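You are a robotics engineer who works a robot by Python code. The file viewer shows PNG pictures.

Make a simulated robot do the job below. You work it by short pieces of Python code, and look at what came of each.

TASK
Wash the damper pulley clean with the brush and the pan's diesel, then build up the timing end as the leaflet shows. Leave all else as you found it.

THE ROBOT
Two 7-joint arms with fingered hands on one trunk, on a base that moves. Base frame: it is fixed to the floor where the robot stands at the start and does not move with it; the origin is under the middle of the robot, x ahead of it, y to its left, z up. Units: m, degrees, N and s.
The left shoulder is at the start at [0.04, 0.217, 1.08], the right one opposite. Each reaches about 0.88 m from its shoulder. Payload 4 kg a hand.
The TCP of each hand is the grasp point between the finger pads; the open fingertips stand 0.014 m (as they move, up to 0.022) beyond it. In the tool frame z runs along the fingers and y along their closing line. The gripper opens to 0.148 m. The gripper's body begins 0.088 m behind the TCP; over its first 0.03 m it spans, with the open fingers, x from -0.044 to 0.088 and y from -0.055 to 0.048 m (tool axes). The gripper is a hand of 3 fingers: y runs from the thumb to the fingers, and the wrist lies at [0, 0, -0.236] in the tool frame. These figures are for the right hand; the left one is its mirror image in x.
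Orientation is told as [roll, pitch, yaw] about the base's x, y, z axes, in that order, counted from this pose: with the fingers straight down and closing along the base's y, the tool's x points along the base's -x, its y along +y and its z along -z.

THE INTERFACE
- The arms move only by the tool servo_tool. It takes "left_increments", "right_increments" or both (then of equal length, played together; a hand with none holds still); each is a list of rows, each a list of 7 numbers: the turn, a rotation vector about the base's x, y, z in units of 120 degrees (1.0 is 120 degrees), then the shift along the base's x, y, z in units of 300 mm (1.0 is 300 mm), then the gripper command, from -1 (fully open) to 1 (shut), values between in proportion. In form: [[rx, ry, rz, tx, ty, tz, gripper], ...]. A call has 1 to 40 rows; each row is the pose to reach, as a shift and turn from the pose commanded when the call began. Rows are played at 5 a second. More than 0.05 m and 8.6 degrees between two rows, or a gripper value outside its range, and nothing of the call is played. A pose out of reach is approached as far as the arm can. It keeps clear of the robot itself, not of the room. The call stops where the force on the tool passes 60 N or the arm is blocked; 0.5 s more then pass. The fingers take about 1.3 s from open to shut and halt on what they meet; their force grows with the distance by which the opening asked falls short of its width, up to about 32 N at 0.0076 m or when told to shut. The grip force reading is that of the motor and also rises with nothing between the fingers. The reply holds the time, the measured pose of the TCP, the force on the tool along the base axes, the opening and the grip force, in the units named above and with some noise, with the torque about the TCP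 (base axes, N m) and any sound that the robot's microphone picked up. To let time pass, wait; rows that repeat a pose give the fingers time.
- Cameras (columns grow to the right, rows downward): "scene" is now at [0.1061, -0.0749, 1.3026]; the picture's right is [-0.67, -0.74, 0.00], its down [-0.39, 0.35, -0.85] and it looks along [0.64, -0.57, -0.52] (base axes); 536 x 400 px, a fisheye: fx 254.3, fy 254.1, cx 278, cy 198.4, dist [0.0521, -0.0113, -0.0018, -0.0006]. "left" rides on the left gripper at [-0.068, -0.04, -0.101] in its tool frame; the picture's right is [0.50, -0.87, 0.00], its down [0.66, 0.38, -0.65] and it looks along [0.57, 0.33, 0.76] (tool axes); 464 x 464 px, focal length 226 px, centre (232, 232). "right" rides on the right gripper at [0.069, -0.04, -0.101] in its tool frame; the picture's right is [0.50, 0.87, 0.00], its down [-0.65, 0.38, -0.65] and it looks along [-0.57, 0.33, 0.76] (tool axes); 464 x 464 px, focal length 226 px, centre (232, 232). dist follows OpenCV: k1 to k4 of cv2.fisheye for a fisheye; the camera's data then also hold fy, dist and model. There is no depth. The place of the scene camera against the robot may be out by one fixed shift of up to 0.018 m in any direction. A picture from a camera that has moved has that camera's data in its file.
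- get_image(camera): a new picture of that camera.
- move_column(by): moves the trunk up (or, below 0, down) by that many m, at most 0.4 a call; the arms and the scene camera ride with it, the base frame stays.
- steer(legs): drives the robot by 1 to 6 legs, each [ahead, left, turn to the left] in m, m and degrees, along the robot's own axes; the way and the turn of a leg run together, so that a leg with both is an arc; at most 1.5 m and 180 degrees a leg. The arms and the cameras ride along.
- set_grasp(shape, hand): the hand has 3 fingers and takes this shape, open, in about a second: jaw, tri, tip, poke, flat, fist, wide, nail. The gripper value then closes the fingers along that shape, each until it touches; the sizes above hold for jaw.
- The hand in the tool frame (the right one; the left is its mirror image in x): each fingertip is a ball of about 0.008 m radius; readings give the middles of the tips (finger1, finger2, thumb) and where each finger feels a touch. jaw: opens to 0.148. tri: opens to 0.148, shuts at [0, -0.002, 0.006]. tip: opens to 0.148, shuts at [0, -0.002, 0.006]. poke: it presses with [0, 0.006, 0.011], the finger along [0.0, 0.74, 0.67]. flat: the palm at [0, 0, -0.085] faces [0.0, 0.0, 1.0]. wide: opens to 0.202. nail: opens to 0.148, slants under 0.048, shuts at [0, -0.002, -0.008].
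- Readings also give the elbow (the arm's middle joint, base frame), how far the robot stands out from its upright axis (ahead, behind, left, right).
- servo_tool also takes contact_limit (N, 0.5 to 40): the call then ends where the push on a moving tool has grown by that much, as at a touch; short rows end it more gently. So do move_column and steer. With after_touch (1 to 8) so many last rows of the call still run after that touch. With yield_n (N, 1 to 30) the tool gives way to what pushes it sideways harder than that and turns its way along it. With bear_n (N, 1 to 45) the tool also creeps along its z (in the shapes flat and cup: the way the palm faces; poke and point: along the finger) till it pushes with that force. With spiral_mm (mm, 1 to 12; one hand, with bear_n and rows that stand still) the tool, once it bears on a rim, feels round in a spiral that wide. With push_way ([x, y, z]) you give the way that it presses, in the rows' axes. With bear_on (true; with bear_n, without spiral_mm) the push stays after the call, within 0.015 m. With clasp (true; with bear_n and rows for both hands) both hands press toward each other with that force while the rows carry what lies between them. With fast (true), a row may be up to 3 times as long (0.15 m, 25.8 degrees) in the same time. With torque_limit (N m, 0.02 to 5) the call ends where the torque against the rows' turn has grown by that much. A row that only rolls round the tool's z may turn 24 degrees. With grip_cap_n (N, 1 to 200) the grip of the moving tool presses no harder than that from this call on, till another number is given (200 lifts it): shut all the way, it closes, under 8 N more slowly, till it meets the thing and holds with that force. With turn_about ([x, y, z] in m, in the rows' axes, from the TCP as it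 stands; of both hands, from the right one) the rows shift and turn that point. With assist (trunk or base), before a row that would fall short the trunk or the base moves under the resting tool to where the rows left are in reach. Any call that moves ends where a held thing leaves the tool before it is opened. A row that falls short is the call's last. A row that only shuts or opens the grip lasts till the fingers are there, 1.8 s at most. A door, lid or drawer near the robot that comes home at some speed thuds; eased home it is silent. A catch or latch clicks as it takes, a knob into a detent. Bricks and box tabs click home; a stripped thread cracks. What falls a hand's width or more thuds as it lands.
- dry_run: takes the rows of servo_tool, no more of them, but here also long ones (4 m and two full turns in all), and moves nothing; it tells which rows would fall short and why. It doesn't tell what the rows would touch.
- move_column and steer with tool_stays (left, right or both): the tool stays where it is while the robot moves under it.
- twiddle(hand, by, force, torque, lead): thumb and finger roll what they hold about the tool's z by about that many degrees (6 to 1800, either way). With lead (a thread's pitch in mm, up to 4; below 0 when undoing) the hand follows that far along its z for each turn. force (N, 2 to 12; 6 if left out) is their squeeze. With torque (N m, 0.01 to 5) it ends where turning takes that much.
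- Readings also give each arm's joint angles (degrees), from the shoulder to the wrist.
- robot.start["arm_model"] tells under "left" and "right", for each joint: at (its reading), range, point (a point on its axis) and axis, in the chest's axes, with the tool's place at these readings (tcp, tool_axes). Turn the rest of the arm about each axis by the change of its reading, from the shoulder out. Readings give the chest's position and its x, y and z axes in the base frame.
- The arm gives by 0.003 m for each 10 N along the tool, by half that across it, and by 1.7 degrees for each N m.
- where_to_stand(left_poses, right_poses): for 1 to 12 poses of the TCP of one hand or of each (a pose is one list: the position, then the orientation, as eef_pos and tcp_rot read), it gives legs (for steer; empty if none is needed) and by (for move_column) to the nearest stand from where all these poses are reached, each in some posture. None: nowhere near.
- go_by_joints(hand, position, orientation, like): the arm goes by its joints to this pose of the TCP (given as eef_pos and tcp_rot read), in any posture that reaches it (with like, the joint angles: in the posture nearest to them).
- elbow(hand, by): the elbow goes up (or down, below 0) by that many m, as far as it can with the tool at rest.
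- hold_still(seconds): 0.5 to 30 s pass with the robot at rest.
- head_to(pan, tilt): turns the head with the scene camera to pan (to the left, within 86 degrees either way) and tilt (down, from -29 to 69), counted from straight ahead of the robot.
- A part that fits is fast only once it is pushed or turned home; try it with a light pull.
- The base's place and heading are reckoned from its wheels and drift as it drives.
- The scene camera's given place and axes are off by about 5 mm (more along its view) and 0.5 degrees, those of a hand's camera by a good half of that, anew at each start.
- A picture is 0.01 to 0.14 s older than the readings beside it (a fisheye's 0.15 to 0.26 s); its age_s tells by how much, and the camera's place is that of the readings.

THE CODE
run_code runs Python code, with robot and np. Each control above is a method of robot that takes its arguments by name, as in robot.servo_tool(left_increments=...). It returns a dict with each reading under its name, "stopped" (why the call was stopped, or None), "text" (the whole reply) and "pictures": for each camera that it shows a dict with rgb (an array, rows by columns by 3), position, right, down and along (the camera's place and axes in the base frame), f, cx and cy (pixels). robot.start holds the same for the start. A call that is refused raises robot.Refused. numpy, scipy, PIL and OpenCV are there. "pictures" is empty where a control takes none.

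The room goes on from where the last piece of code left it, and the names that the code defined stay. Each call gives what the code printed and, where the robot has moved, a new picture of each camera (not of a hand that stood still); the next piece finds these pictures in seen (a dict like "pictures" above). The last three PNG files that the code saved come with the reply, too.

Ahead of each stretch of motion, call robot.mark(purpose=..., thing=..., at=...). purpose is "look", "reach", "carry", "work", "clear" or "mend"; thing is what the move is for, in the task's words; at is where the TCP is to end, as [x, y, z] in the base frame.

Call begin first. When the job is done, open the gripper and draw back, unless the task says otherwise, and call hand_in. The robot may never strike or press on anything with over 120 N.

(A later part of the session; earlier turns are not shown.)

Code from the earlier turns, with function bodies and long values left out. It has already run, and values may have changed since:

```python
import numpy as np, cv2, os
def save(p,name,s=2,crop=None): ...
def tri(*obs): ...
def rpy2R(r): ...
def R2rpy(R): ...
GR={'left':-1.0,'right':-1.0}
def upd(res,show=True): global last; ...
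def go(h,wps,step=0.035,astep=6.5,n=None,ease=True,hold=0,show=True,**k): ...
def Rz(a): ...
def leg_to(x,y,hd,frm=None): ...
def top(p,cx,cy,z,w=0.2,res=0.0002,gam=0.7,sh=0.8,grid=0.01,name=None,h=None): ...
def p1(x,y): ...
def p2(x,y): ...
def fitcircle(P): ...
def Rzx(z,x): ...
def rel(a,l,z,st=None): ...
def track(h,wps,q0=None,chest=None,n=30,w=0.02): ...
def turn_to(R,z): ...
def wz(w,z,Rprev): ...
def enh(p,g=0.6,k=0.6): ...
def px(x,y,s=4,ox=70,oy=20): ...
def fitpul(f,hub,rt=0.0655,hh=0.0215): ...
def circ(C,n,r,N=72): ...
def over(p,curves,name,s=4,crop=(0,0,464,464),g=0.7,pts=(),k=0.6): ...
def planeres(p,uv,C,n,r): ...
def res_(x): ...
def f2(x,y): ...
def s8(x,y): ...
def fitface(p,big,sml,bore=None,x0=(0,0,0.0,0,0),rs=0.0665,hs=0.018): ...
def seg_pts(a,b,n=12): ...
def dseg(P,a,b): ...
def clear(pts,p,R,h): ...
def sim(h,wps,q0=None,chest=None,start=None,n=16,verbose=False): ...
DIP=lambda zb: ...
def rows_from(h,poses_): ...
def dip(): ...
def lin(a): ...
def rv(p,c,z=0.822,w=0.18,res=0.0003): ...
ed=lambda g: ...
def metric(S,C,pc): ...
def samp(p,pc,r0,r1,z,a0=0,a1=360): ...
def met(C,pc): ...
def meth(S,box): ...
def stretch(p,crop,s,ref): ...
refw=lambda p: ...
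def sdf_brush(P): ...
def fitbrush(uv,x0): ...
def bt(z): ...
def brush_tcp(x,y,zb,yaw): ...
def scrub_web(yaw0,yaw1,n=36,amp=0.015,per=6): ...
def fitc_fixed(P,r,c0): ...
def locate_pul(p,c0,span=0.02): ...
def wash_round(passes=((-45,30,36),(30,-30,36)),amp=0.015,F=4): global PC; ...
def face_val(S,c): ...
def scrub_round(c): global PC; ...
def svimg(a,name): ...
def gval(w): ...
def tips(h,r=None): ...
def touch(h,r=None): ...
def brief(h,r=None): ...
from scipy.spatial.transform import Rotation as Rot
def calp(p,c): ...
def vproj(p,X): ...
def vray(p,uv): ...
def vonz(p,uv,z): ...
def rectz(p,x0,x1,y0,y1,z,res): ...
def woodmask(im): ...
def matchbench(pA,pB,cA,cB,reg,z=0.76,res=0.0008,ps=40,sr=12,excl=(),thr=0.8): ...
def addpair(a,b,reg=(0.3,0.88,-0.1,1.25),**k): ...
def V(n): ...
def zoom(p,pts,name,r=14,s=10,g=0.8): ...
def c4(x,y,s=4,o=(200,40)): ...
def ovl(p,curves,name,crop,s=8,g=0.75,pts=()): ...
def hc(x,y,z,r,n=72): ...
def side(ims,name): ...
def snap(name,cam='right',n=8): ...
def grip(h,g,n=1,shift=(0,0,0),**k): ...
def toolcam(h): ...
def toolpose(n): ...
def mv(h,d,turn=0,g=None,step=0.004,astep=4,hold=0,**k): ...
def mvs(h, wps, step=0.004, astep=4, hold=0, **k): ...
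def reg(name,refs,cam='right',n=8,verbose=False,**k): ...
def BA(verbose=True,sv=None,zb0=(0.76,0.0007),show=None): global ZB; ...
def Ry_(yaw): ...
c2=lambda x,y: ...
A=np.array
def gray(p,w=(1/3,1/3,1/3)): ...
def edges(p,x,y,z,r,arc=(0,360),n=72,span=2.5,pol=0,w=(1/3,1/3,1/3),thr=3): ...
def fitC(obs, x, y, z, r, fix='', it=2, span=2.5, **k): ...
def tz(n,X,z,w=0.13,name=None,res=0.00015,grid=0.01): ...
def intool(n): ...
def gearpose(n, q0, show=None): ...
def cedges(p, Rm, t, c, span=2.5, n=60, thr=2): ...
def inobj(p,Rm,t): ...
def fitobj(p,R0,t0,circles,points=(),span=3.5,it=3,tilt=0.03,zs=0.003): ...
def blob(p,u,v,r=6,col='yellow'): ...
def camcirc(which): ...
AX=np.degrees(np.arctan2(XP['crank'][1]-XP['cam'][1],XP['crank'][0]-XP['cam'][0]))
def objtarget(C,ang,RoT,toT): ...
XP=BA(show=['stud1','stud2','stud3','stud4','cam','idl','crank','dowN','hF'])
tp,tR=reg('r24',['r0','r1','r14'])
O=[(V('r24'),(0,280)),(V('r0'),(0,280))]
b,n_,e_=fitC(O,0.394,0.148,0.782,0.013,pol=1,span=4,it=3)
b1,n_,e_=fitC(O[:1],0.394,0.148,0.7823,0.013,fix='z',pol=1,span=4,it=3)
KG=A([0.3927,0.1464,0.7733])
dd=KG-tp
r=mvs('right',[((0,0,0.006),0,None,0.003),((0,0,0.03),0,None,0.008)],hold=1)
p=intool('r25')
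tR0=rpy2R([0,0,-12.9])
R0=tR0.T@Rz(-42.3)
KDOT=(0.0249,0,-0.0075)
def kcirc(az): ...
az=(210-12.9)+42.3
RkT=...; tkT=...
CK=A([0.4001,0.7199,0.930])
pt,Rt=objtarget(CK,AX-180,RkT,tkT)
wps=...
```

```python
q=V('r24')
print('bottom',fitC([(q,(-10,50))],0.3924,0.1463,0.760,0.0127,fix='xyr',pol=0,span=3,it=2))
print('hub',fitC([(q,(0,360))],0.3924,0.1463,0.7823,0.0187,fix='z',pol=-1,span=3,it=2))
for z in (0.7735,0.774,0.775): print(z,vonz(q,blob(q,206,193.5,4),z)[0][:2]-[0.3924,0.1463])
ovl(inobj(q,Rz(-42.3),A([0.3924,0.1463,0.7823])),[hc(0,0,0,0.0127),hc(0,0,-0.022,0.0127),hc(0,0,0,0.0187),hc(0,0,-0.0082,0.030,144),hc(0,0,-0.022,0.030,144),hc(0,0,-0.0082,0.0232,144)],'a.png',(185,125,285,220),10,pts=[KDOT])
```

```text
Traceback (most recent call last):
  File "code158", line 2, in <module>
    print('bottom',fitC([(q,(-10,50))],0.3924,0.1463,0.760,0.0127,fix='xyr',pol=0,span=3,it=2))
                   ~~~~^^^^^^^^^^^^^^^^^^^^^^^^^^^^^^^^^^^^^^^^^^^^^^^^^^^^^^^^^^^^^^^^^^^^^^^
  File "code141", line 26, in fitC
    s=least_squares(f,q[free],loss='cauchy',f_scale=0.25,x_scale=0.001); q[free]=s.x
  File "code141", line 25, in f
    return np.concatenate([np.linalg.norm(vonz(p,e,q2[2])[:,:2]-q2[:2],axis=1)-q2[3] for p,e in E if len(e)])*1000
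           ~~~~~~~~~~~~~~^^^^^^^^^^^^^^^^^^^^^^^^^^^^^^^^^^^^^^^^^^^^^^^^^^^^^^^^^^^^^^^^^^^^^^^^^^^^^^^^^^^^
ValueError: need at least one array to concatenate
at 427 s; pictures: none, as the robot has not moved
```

```python
print('hub',fitC([(q,(0,360))],0.3924,0.1463,0.7823,0.0187,fix='z',pol=-1,span=3,it=2))
for z in (0.7735,0.774,0.775): print(z,vonz(q,blob(q,206,193.5,4),z)[0][:2]-[0.3924,0.1463])
ovl(inobj(q,Rz(-42.3),A([0.3924,0.1463,0.7823])),[hc(0,0,0,0.0127),hc(0,0,-0.022,0.0127),hc(0,0,0,0.0187),hc(0,0,-0.0082,0.030,144),hc(0,0,-0.022,0.030,144),hc(0,0,-0.0082,0.0232,144)],'a.png',(185,125,285,220),10,pts=[KDOT],g=0.55)
p=intool('r25'); R1,t1=fitobj(p,R0,A([0,0,-0.009]),kcirc(az)[:2],[(KDOT,blob(p,205.3,240.3,4))],span=2.5,tilt=0.002)
ovl(inobj(p,R1,t1),[hc(0,0,0,0.0127),hc(0,0,-0.022,0.0127),hc(0,0,0,0.0187),hc(0,0,-0.0082,0.030,144),hc(0,0,-0.022,0.030,144),hc(0,0,-0.0082,0.0232,144)],'b.png',(170,160,310,290),7,pts=[KDOT])
```

```text
hub (array([0.3923, 0.1462, 0.7823, 0.0188]), [71], 0.1)
0.7735 [ 0.0192 -0.0164]
0.774 [ 0.0189 -0.0164]
0.775 [ 0.0183 -0.0165]
fit n [60, 60] t [ 0.0008 -0.0007 -0.0086] axis [-0.0003 -0.0003 -1.    ] xdir -152.8 sd [0.3  0.19 0.38] [0.12 0.12 0.49]
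at 427 s; pictures: a.png, b.png
```

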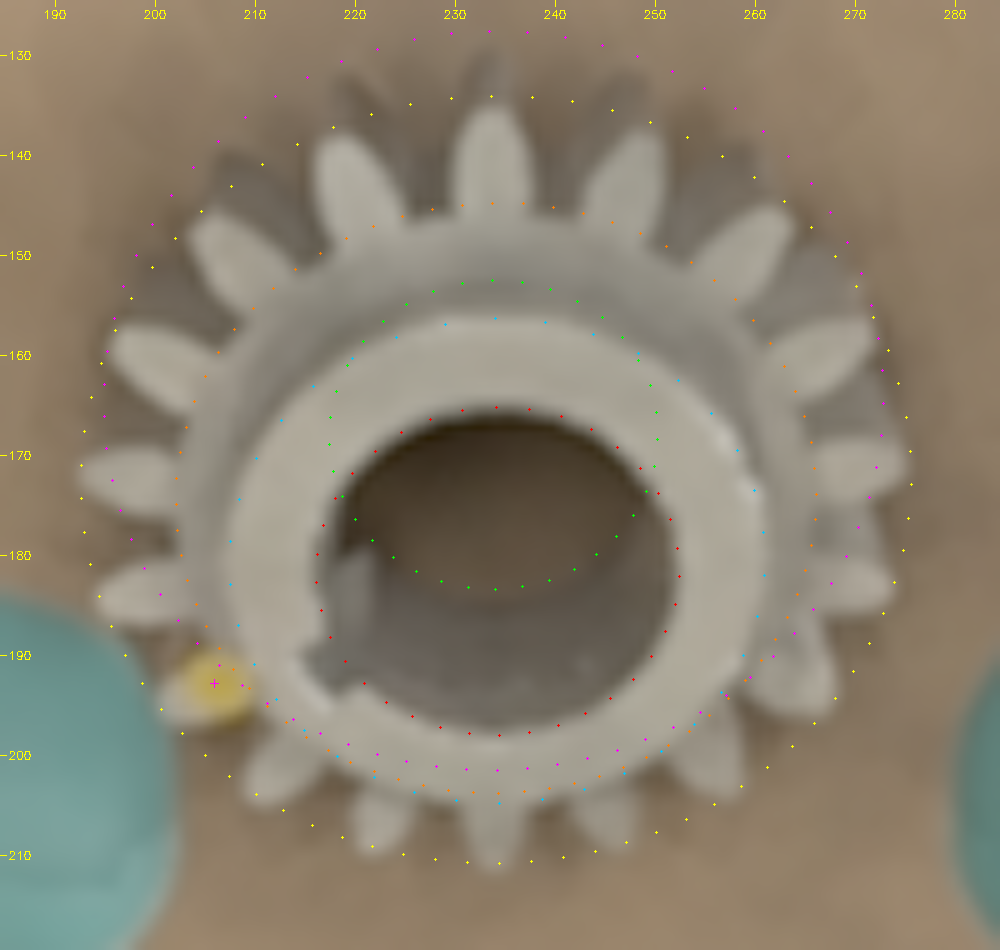

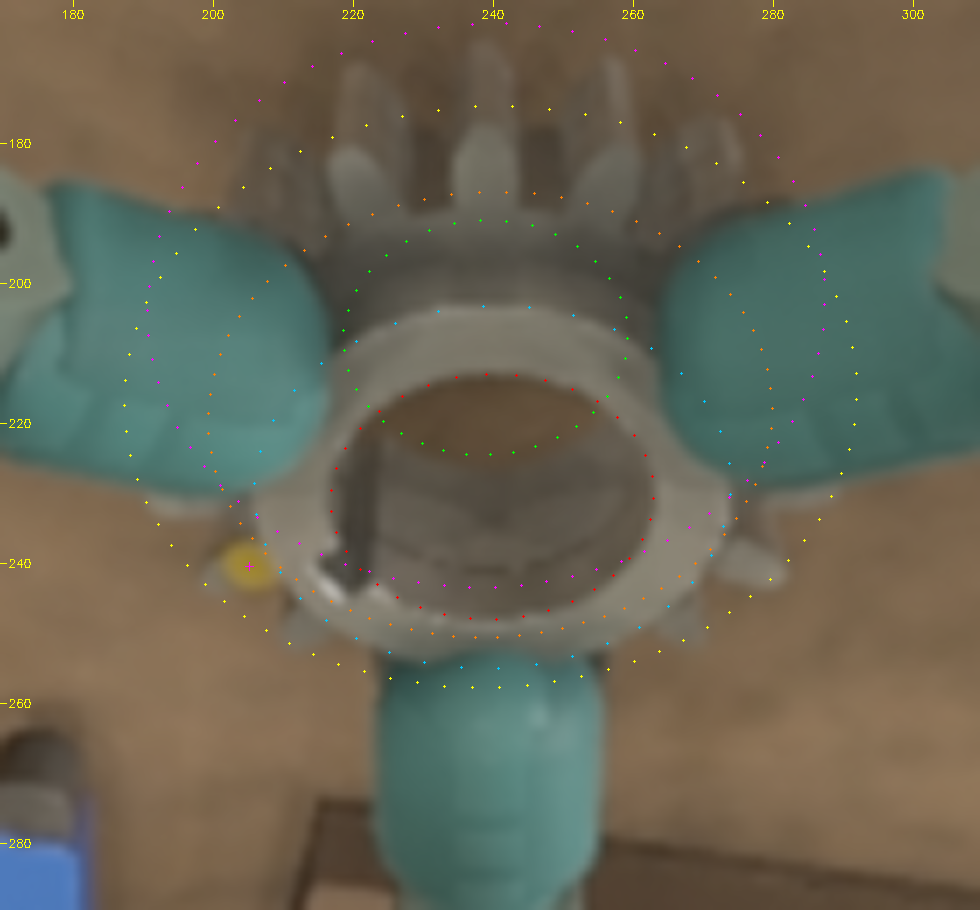

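```python
def objR(xdir):
    a=np.radians(xdir); x=A([np.cos(a),np.sin(a),0]); z=A([0,0,-1.]); return np.array([x,np.cross(z,x),z]).T
RkT=objR(-151.3); tkT=A([0.0002,-0.0003,-0.008])
CK=A([0.4001,0.7199,0.930]); pt,Rt=objtarget(CK,AX-180,RkT,tkT); print(pt,R2rpy(Rt))
wps=[([0.395,0.25,0.89],(0,0,-20),None),([0.40,0.55,0.935],(0,0,-48),None),([pt[0],pt[1]-0.02,0.932],Rt,None),(pt+[0,0,0.002],Rt,None)]
r=go('right',wps,step=0.03,hold=1,show=False); brief('right')
if r['stopped'] is None:
    tp,tR=reg('r26',['r5','r4','r12','r14']); save(V('r26')['rgb'],'r.png',2)
    cur=[hc(0.3998,0.7197,0.9002,0.005),hc(0.3998,0.7197,0.879,0.0125),hc(0.3998,0.7197,0.8012,0.017),hc(0.3998,0.7197,0.8255,0.034,144),hc(0.3998,0.7197,0.8255,0.05,144)]
    ovl(V('r26'),cur,'a.png',(150,70,330,260),5,pts=[XP[k] for k in('stud2','stud4','dowN','idl')])
```

```text
[0.4005 0.7199 0.922 ] [  0.       0.     -58.0322]
t 432.7 stop: None | right [0.3994, 0.7213, 0.9256] [-0.2, 0.0, -58.0] F [-0.1, -0.5, -1.4] T [0.01, 0.0, 0.0] w 0.0312 gf 32.1
   tips [[0.0191, 0.0117, -0.0084], [-0.0227, 0.011, -0.0074], [0.0002, -0.0242, -0.0073]] right_touch: [[0.0139, 0.0095, -0.0029], [-0.0178, 0.0094, -0.0036], [-0.0001, -0.019, -0.0037]]
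r26 matches [80, 80, 65, 80] corr mm [ 0.7  -1.34 -0.72] deg [0.08 0.01 0.13] rms 0.59
at 433 s; pictures: scene, right, r.png, a.png
```

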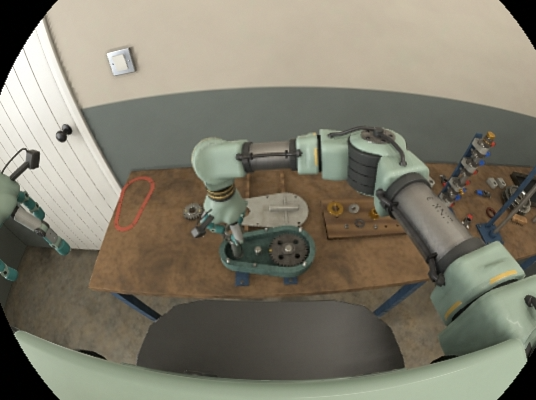

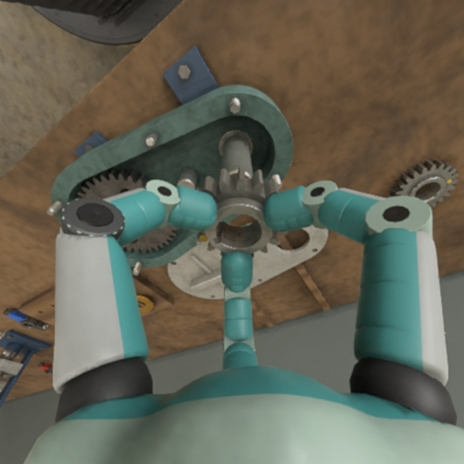

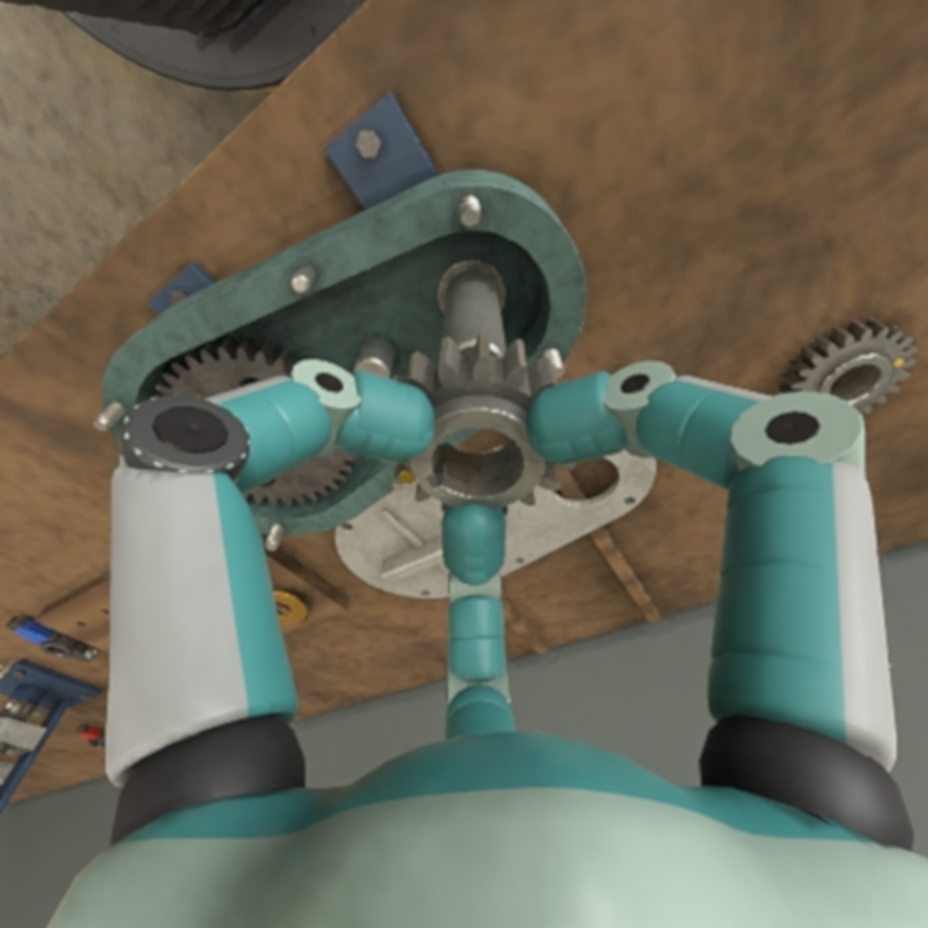

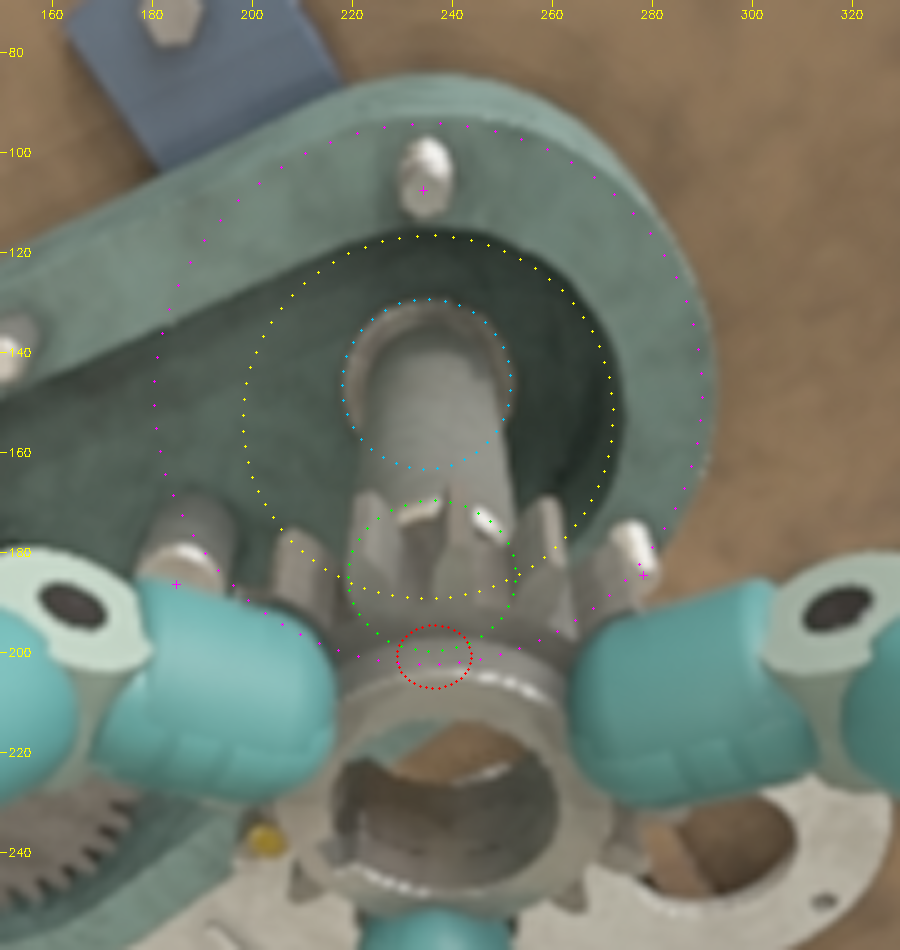

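```python
p=intool('r26')
KDOT=(0.0249,0,-0.0068)
def tooth(k,z=-0.0068,r=0.0297): return (r*np.cos(np.radians(20*k)),r*np.sin(np.radians(20*k)),z)
im0=ovl(intool('r25'),[],None,(185,155,295,265),7,g=0.6); im1=ovl(p,[],None,(185,155,295,265),7,g=0.6); side([im0,im1],'a.png')
print(blob(p,202.8,237.8,4))
```

```text
[202.9585 237.8762]
at 433 s; pictures: a.png
```

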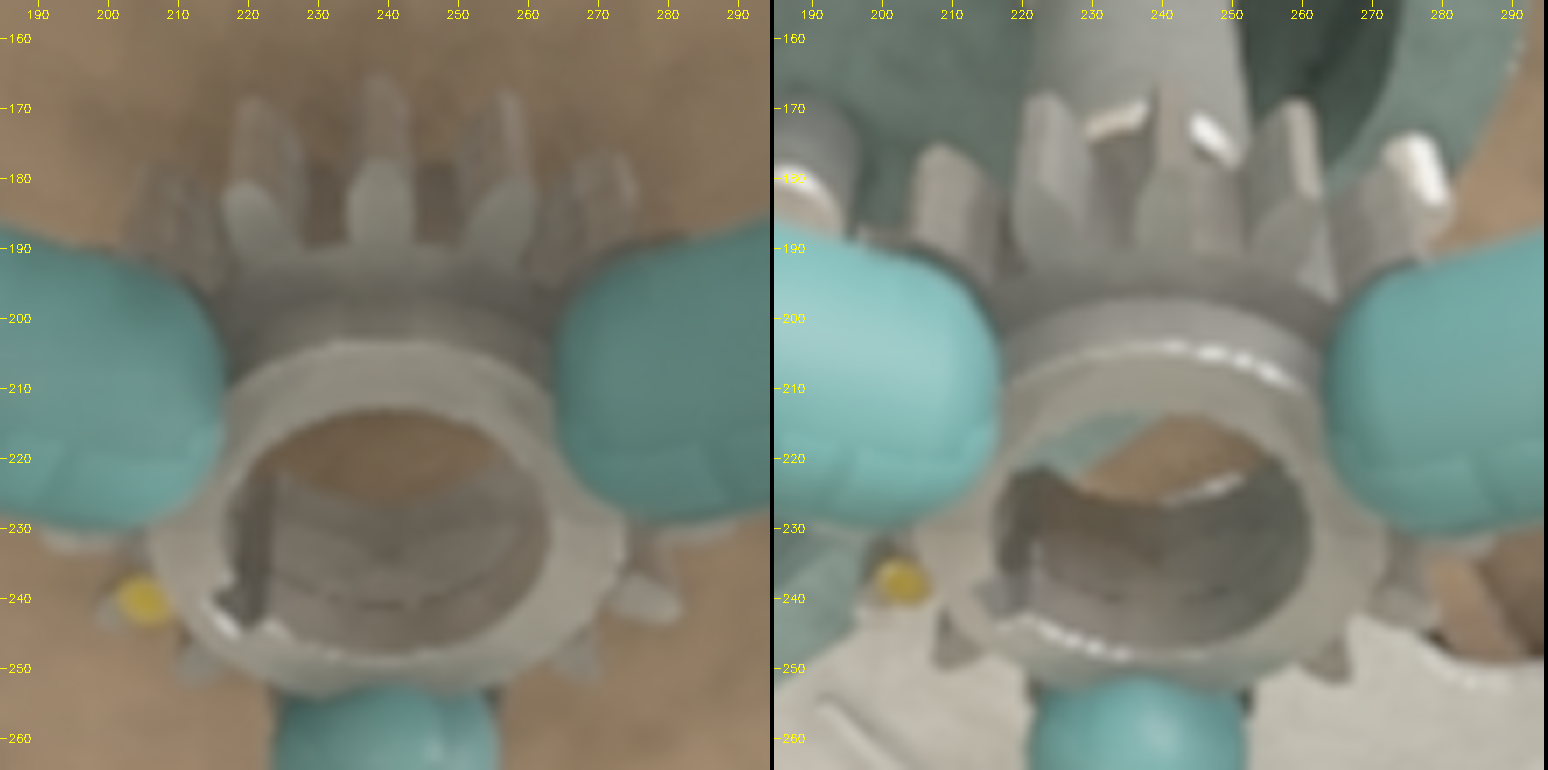

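```python
Ra,ta=fitobj(intool('r25'),RkT,tkT,kcirc(az)[:2],[(KDOT,blob(intool('r25'),205.3,240.3,4)),(tooth(12),A([238.9,177.4]))],span=2.5,tilt=0.005,zs=0.001)
Rb,tb=fitobj(intool('r26'),RkT,tkT,kcirc(az)[:2],[(KDOT,blob(intool('r26'),202.9,237.9,4)),(tooth(12),A([240.9,177.8]))],span=2.5,tilt=0.005,zs=0.001)
# crank in this view
q=V('r26')
print('collar',fitC([(q,(70,240))],0.3998,0.7197,0.8012,0.017,fix='z',pol=-1,span=2.5,it=2))
print('wall',fitC([(q,(30,170))],0.3998,0.7197,0.8255,0.035,fix='z',pol=1,span=3,it=2))
print('tip',fitC([(V('r12'),(0,360)),(V('r23'),(0,360))],0.3998,0.7197,0.9002,0.005,pol=0,span=2,it=2))
print('shoulder',fitC([(V('r12'),(150,330)),(V('r23'),(180,360)),(V('r19'),(180,360))],0.3998,0.7197,0.879,0.0125,pol=0,span=2,it=2))
G=tR@Rb; print('gear top',tp+tR@tb,G[:,2],np.degrees(np.arctan2(G[1,0],G[0,0])), 'want',AX-180)
zoom(q,[vproj(q,XP[k])[0] for k in('stud2','stud4','dowN','bolt1','stud1','cvh2','cvh4','stud3')],'a.png',r=12,s=10)
```

```text
fit n [60, 60] t [ 0.0003 -0.0004 -0.0079] axis [-0.0017 -0.0155 -0.9999] xdir -151.8 sd [0.32 0.19 0.42] [0.54 0.28 0.24]
fit n [57, 43] t [-0.0005 -0.0007 -0.0073] axis [-0.0419 -0.0274 -0.9987] xdir -148.8 sd [0.4  0.26 0.6 ] [0.71 0.59 0.32]
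collar (array([0.4001, 0.7201, 0.8012, 0.017 ]), [72], 0.13)
wall (array([0.4004, 0.72  , 0.8255, 0.0358]), [71], 0.09)
tip (array([0.3997, 0.7216, 0.8995, 0.0054]), [72, 56], 0.26)
shoulder (array([0.4   , 0.7215, 0.878 , 0.0131]), [55, 57, 72], 0.2)
gear top [0.3992 0.7208 0.9331] [ 0.0015 -0.051   0.9987] -89.24874165457976 want -86.7322349666586
at 433 s; pictures: a.png
```

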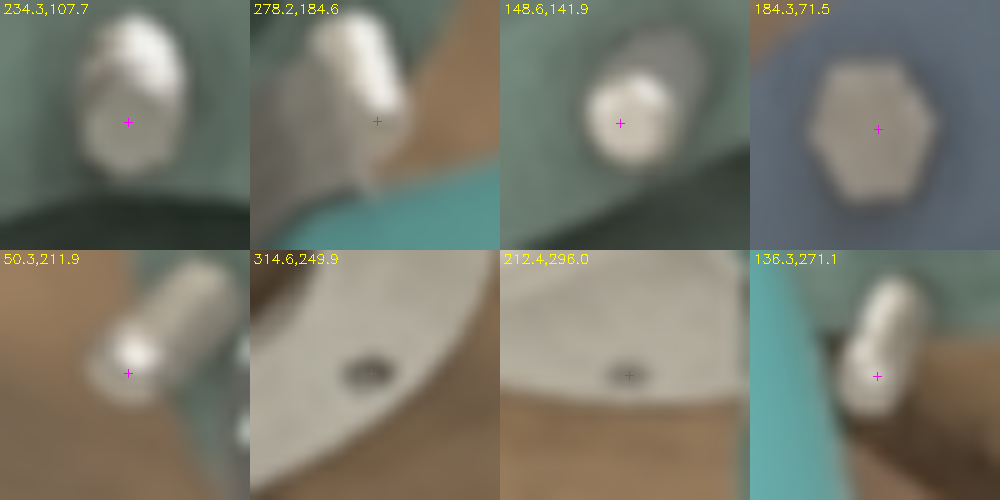

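```python
def mvp(h,wps,hold=0,**k):
    # wps: (shift, rotvec_deg, grip or None, step) relative to the commanded pose at the start
    rows=[]; d0=np.zeros(3); r0=np.zeros(3); g0=GR[h]
    for d,rv,g,st in wps:
        d=A(d,float); rv=A(rv,float); g=g0 if g is None else g
        n=max(1,int(np.ceil(max(np.linalg.norm(d-d0)/st,np.linalg.norm(rv-r0)/4)-1e-6)))
        for i in range(n):
            s=(i+1)/n; rows.append([*((r0+(rv-r0)*s)/120),*((d0+(d-d0)*s)/0.3),g0+(g-g0)*s])
        d0,r0,g0=d,rv,g
    rows+=[rows[-1]]*hold
    r=robot.servo_tool(**{h+'_increments':rows},**k); GR[h]=g0; upd(r,False); return r
rv=A([-2.0,-0.5,2.5]); dR=Rot.from_rotvec(np.radians(rv)).as_matrix(); print((dR@G)[:,2])
gt=tp+tR@tb; want=A([0.4002,0.7203,gt[2]]); dd=want-(tp+dR@(tR@tb)); dd[2]=0; print(dd)
robot.mark(purpose="work",thing="crank gear",at=[0.400,0.720,0.82])
r=mvp('right',[(dd+[0,0,-0.008],rv,None,0.004),(dd+[0,0,-0.026],rv,None,0.005),(dd+[0,0,-0.056],rv,None,0.0025),(dd+[0,0,-0.112],rv,None,0.004)],contact_limit=4); brief('right')
snap('r27'); save(V('r27')['rgb'],'r.png',2)
```

```text
[-0.0058 -0.0162  0.9999]
[ 0.001  -0.0007  0.    ]
t 435.5 stop: stopped in row 11 (right hand): the force on the tool changed by as much as was asked; the commanded pose now lies on the row's line, as far along as the tool got | right [0.4012, 0.719, 0.8943] [-1.2, -2.2, -55.9] F [0.2, -0.3, -1.3] T [0.02, 0.01, -0.03] w 0.031 gf 32.2
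   tips [[0.0206, 0.0097, -0.0081], [-0.0208, 0.0119, -0.0092], [-0.0002, -0.0239, -0.0092]] right_touch: [[0.0156, 0.0088, -0.0039], [-0.017, 0.0108, -0.0044], [-0.0002, -0.0191, -0.0026]]
   | stopped in row 11 (right hand): the force on the tool changed by as much as was asked; the commanded pose now lies on the row's line, as far along as the tool got
at 435 s; pictures: scene, right, r.png
```

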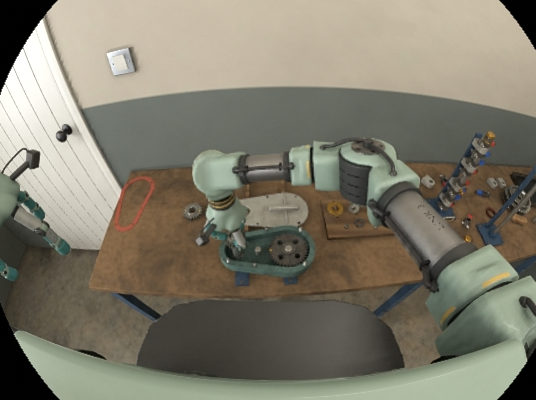

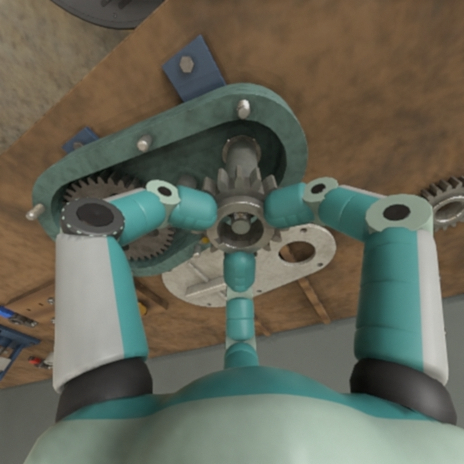

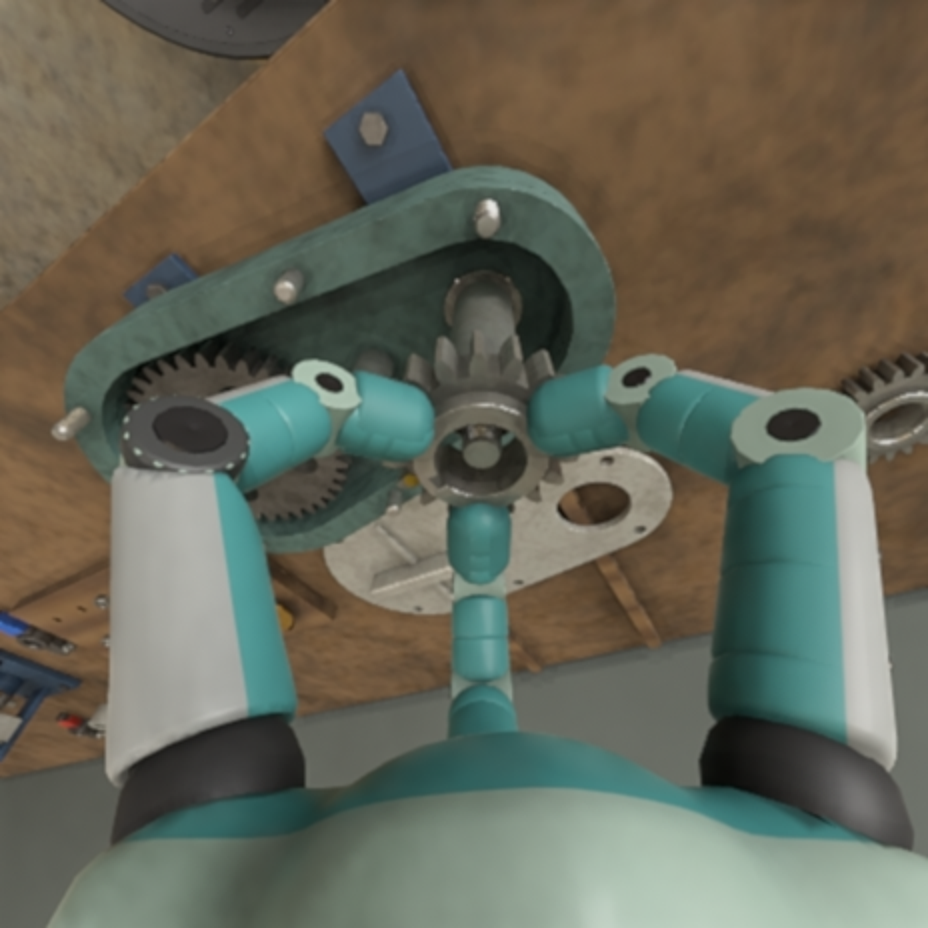

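```python
tp,tR=reg('r27',['r26','r5','r4']); p=intool('r27')
Rb,tb=fitobj(p,RkT,tkT,kcirc(az)[:2],[(KDOT,blob(p,205.3,240.3,4)),(tooth(12),A([238.9,177.4]))],span=2.5,tilt=0.005,zs=0.001)
G=tR@Rb; print('gear top',tp+tR@tb,G[:,2],np.degrees(np.arctan2(G[1,0],G[0,0])), 'want',AX-180)
q=V('r27')
print('tip',fitC([(q,(0,360))],0.4001,0.7201,0.9002,0.005,fix='z',pol=-1,span=2.5,it=2))
print('collar',fitC([(q,(70,240))],0.3998,0.7197,0.8012,0.017,fix='z',pol=-1,span=2.5,it=2))
ovl(q,[hc(0.4002,0.7202,0.9002,0.005),hc(0.4002,0.7202,0.879,0.0125),hc(0.4002,0.7202,0.8012,0.017)],'a.png',(185,125,295,265),7,g=0.6)
```

```text
r27 matches [80, 80, 80] corr mm [ 0.51 -0.44  0.43] deg [0.   0.   0.04] rms 0.39
fit n [60, 60] t [ 0.0011 -0.0007 -0.0077] axis [-0.0034 -0.0122 -0.9999] xdir -151.9 sd [0.39 0.25 0.54] [0.73 0.45 0.3 ]
gear top [0.4003 0.7199 0.9025] [-0.0126  0.0312  0.9994] -84.0438311486757 want -86.7322349666586
tip (array([0.4001, 0.7202, 0.9002, 0.0051]), [72], 0.06)
collar (array([0.4004, 0.7202, 0.8012, 0.0171]), [72], 0.12)
at 435 s; pictures: a.png
```

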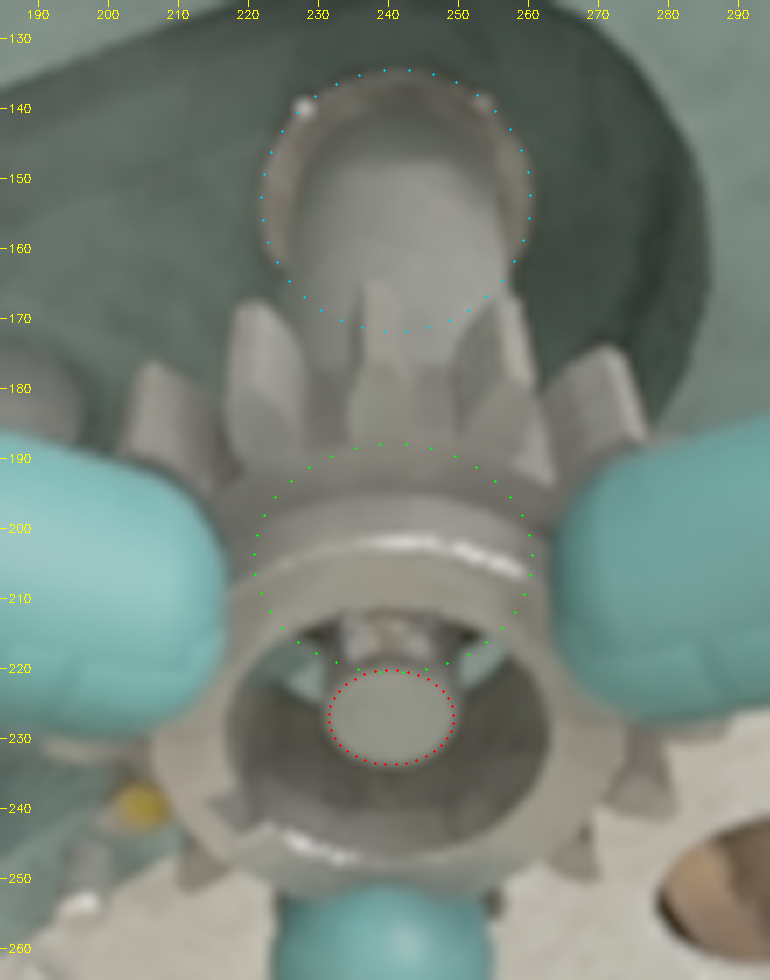

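```python
Rt=rpy2R([0,0,-58.4]); dR=Rt@tR.T; rv=np.degrees(Rot.from_matrix(dR).as_rotvec()); print(rv,(dR@G)[:,2])
dd=A([0.4002,0.7202,0])-(tp+Rt@tb); dd[2]=0; print(dd)
r=mvp('right',[(dd+[0,0,0.0],rv,None,0.004),(dd+[0,0,-0.024],rv,None,0.002),(dd+[0,0,-0.08],rv,None,0.004)],contact_limit=10); brief('right')
snap('r28'); save(V('r28')['rgb'],'r.png',2)
```

```text
[ 2.3486  0.2014 -2.4838] [-0.0086 -0.0093  0.9999]
[-0.0001  0.0005  0.    ]
t 441.7 stop: stopped in row 27 (right hand): the force on the tool changed by as much as was asked; the commanded pose now lies on the row's line, as far along as the tool got | right [0.4008, 0.7206, 0.8217] [0.4, 0.0, -57.9] F [-3.4, -0.2, -0.4] T [0.03, 0.0, 0.01] w 0.0309 gf 32.0
   tips [[0.0201, 0.0108, -0.0075], [-0.0222, 0.0108, -0.0092], [-0.0001, -0.0237, -0.0085]] right_touch: [[0.0161, 0.0108, -0.0026], [-0.0175, 0.0102, -0.0015], [0.0004, -0.0191, -0.0026]]
   | stopped in row 27 (right hand): the force on the tool changed by as much as was asked; the commanded pose now lies on the row's line, as far along as the tool got
at 442 s; pictures: scene, right, r.png
```

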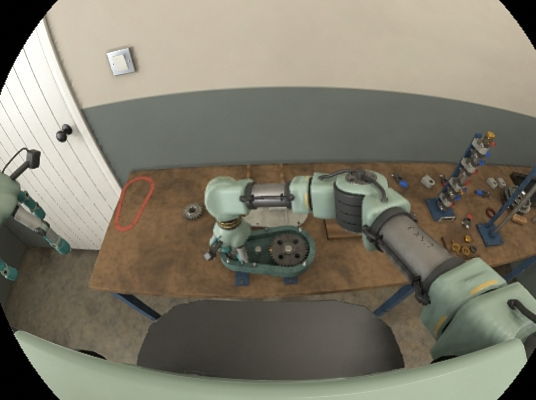

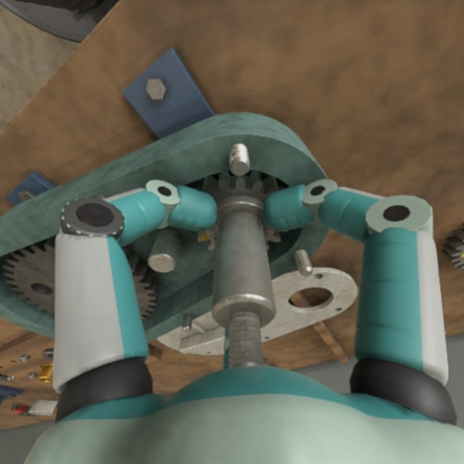

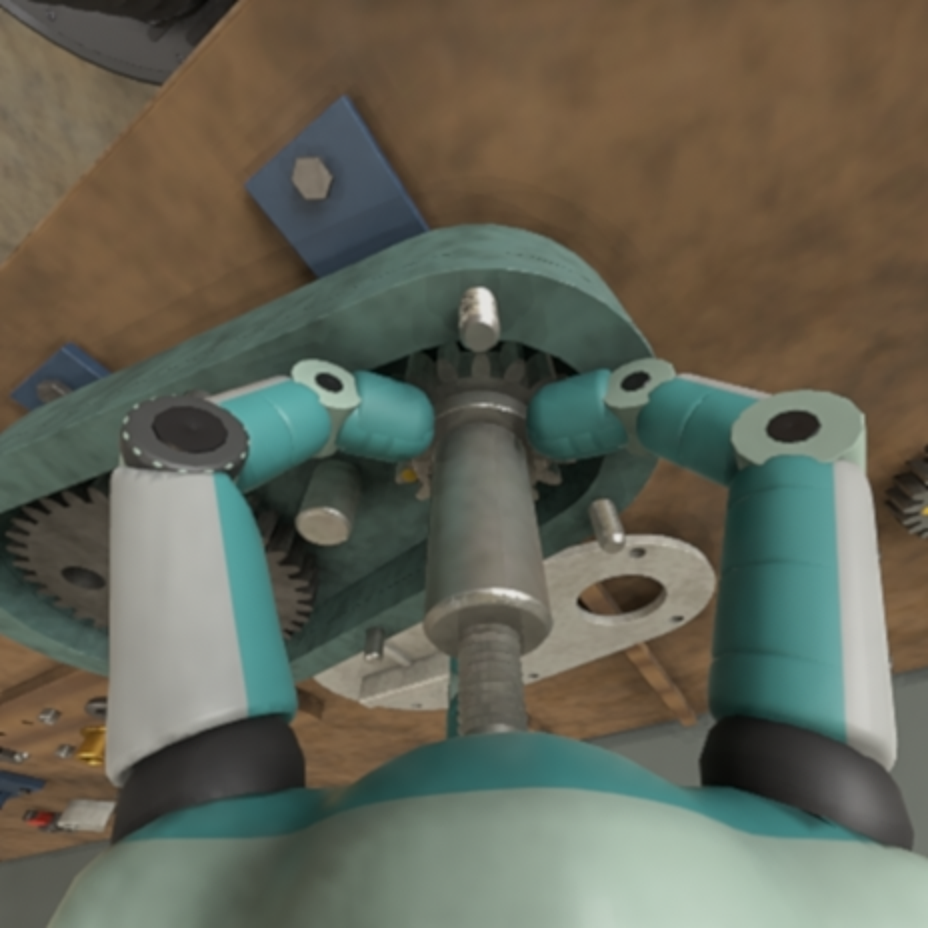

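```python
robot.mark(purpose="clear",thing="crank gear",at=[0.400,0.720,0.915])
r=mvs('right',[((0,0,0.002),0,gval(0.041),0.004),((0,0,0.004),0,gval(0.042),0.002),((0,0,0.095),0,None,0.02)],hold=1); brief('right')
tp,tR=reg('r29',['r26','r5','r4']); save(V('r29')['rgb'],'r.png',2)
q=V('r29'); Rk=Rz(AX-180)
ovl(inobj(q,Rk,A([0.4002,0.7202,0.8225])),[hc(0,0,0,0.0187),hc(0,0,-0.0072,0.0297,144)],'a.png',(190,110,290,210),9,pts=[KDOT],g=0.6)
```

```text
t 443.6 stop: None | right [0.4018, 0.7195, 0.9161] [0.3, 0.1, -57.9] F [0.8, 1.1, -0.5] T [0.0, 0.01, 0.01] w 0.0414 gf 0.0
   tips [[0.025, 0.0137, -0.008], [-0.0248, 0.0139, -0.0077], [0.0, -0.0298, -0.0081]] right no touch
r29 matches [80, 80, 80] corr mm [-0.15 -0.97  0.07] deg [ 0.02 -0.02 -0.03] rms 0.34
at 444 s; pictures: scene, right, r.png, a.png
```

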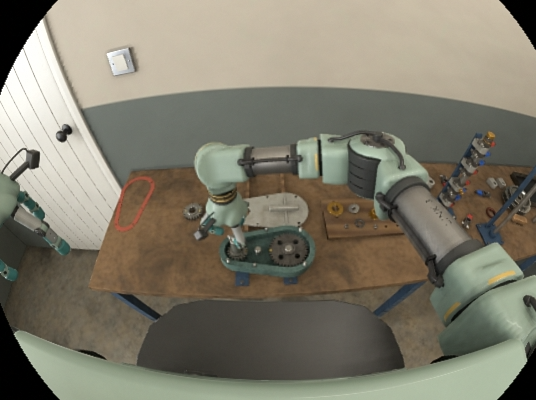

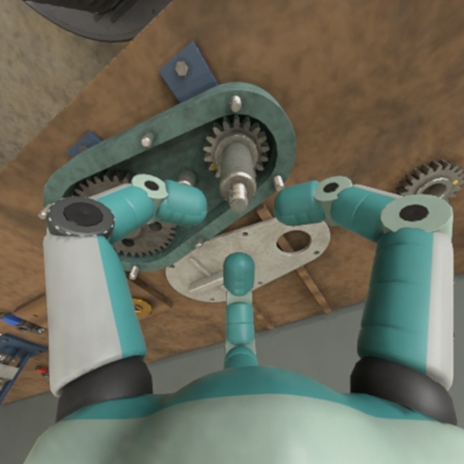

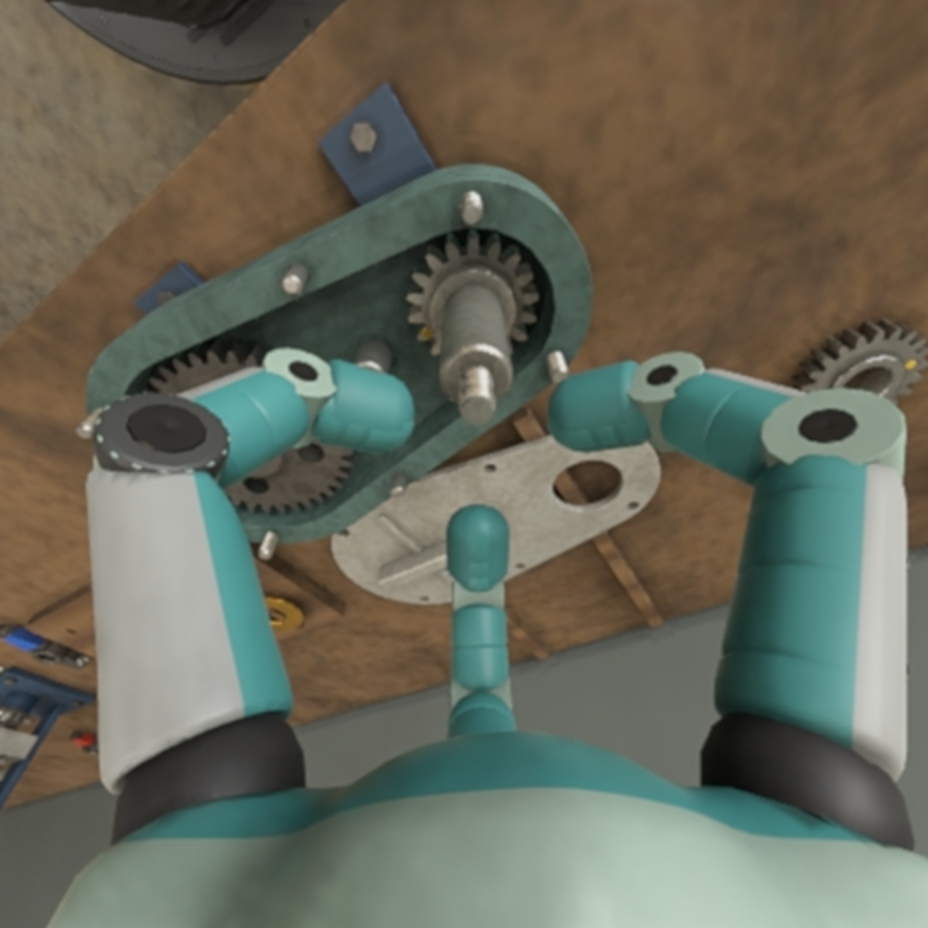

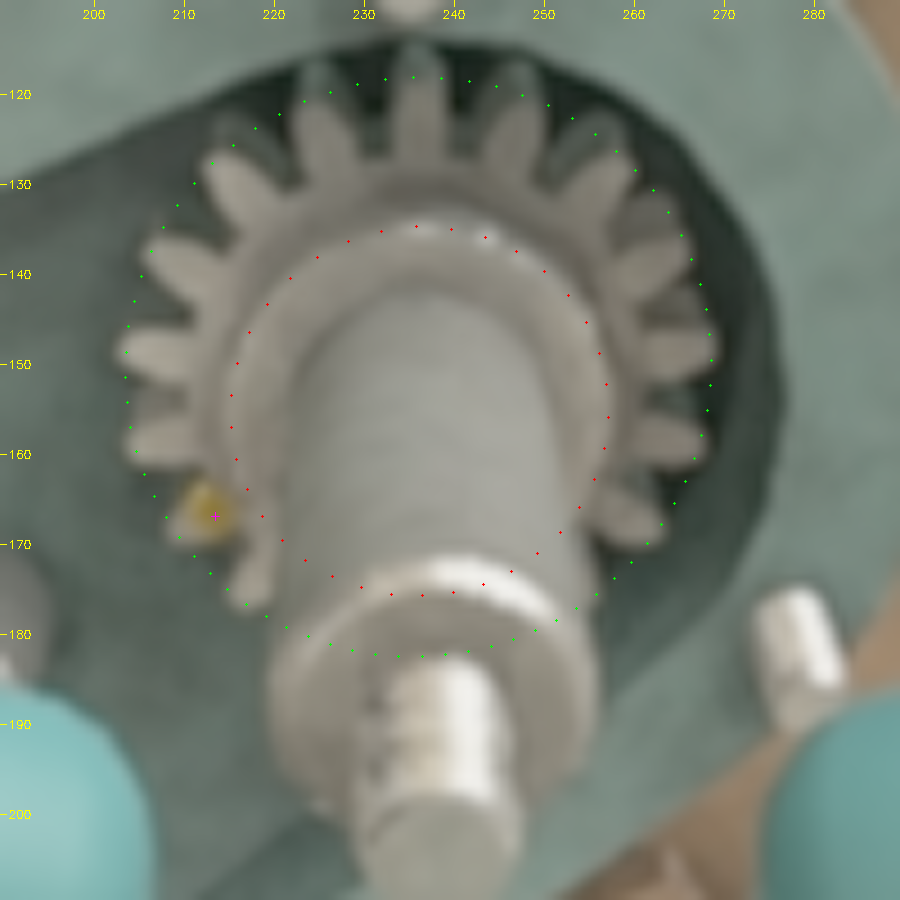

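```python
B=XP['bush']; robot.mark(purpose="reach",thing="idler bush",at=[B[0],B[1],0.786])
wps=[([0.44,0.62,0.925],(0,0,-48),None),([0.54,0.36,0.87],(0,0,-15),None),([B[0],B[1],0.815],(0,0,-10),gval(0.040))]
sim('right',wps)
r=go('right',wps,step=0.04,show=False); brief('right')
tp,tR=reg('r30',['r0','r1','r14','r2']); save(V('r30')['rgb'],'r.png',2)
q=V('r30')
O=[(q,(0,360)),(V('r2'),(0,360)),(V('r0'),(0,360))]
print(fitC(O,B[0],B[1],B[2],0.0083,pol=1,span=3)); print(fitC(O[:1],B[0],B[1],B[2],0.0083,fix='z',pol=1,span=3))
ovl(q,[hc(*B,0.0083),hc(*B,0.013),hc(B[0],B[1],0.775,0.017)],'a.png',(195,150,285,240),9)
```

```text
right end q [ 64.  29. -78.  40. 101. -86. -44.] el [0.301 0.247 1.141] short 0.0 {'leaflet': 0.923, 'post': 0.424, 'pattern': 0.237}
t 447.6 stop: None | right [0.5639, 0.2696, 0.8144] [-0.3, -0.3, -10.2] F [-0.1, -0.4, -0.1] T [0.01, 0.01, -0.01] w 0.0404 gf 0.1
   tips [[0.0236, 0.0134, -0.0086], [-0.0239, 0.0138, -0.008], [-0.0003, -0.0291, -0.0078]] right no touch
r30 matches [57, 34, 80, 37] corr mm [0.26 0.85 1.88] deg [0.11 0.01 0.  ] rms 0.44
(array([0.5642, 0.2701, 0.7955, 0.0088]), [72, 72, 71], 0.17)
(array([0.5649, 0.2705, 0.7943, 0.009 ]), [72], 0.12)
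at 448 s; pictures: scene, right, r.png, a.png
```

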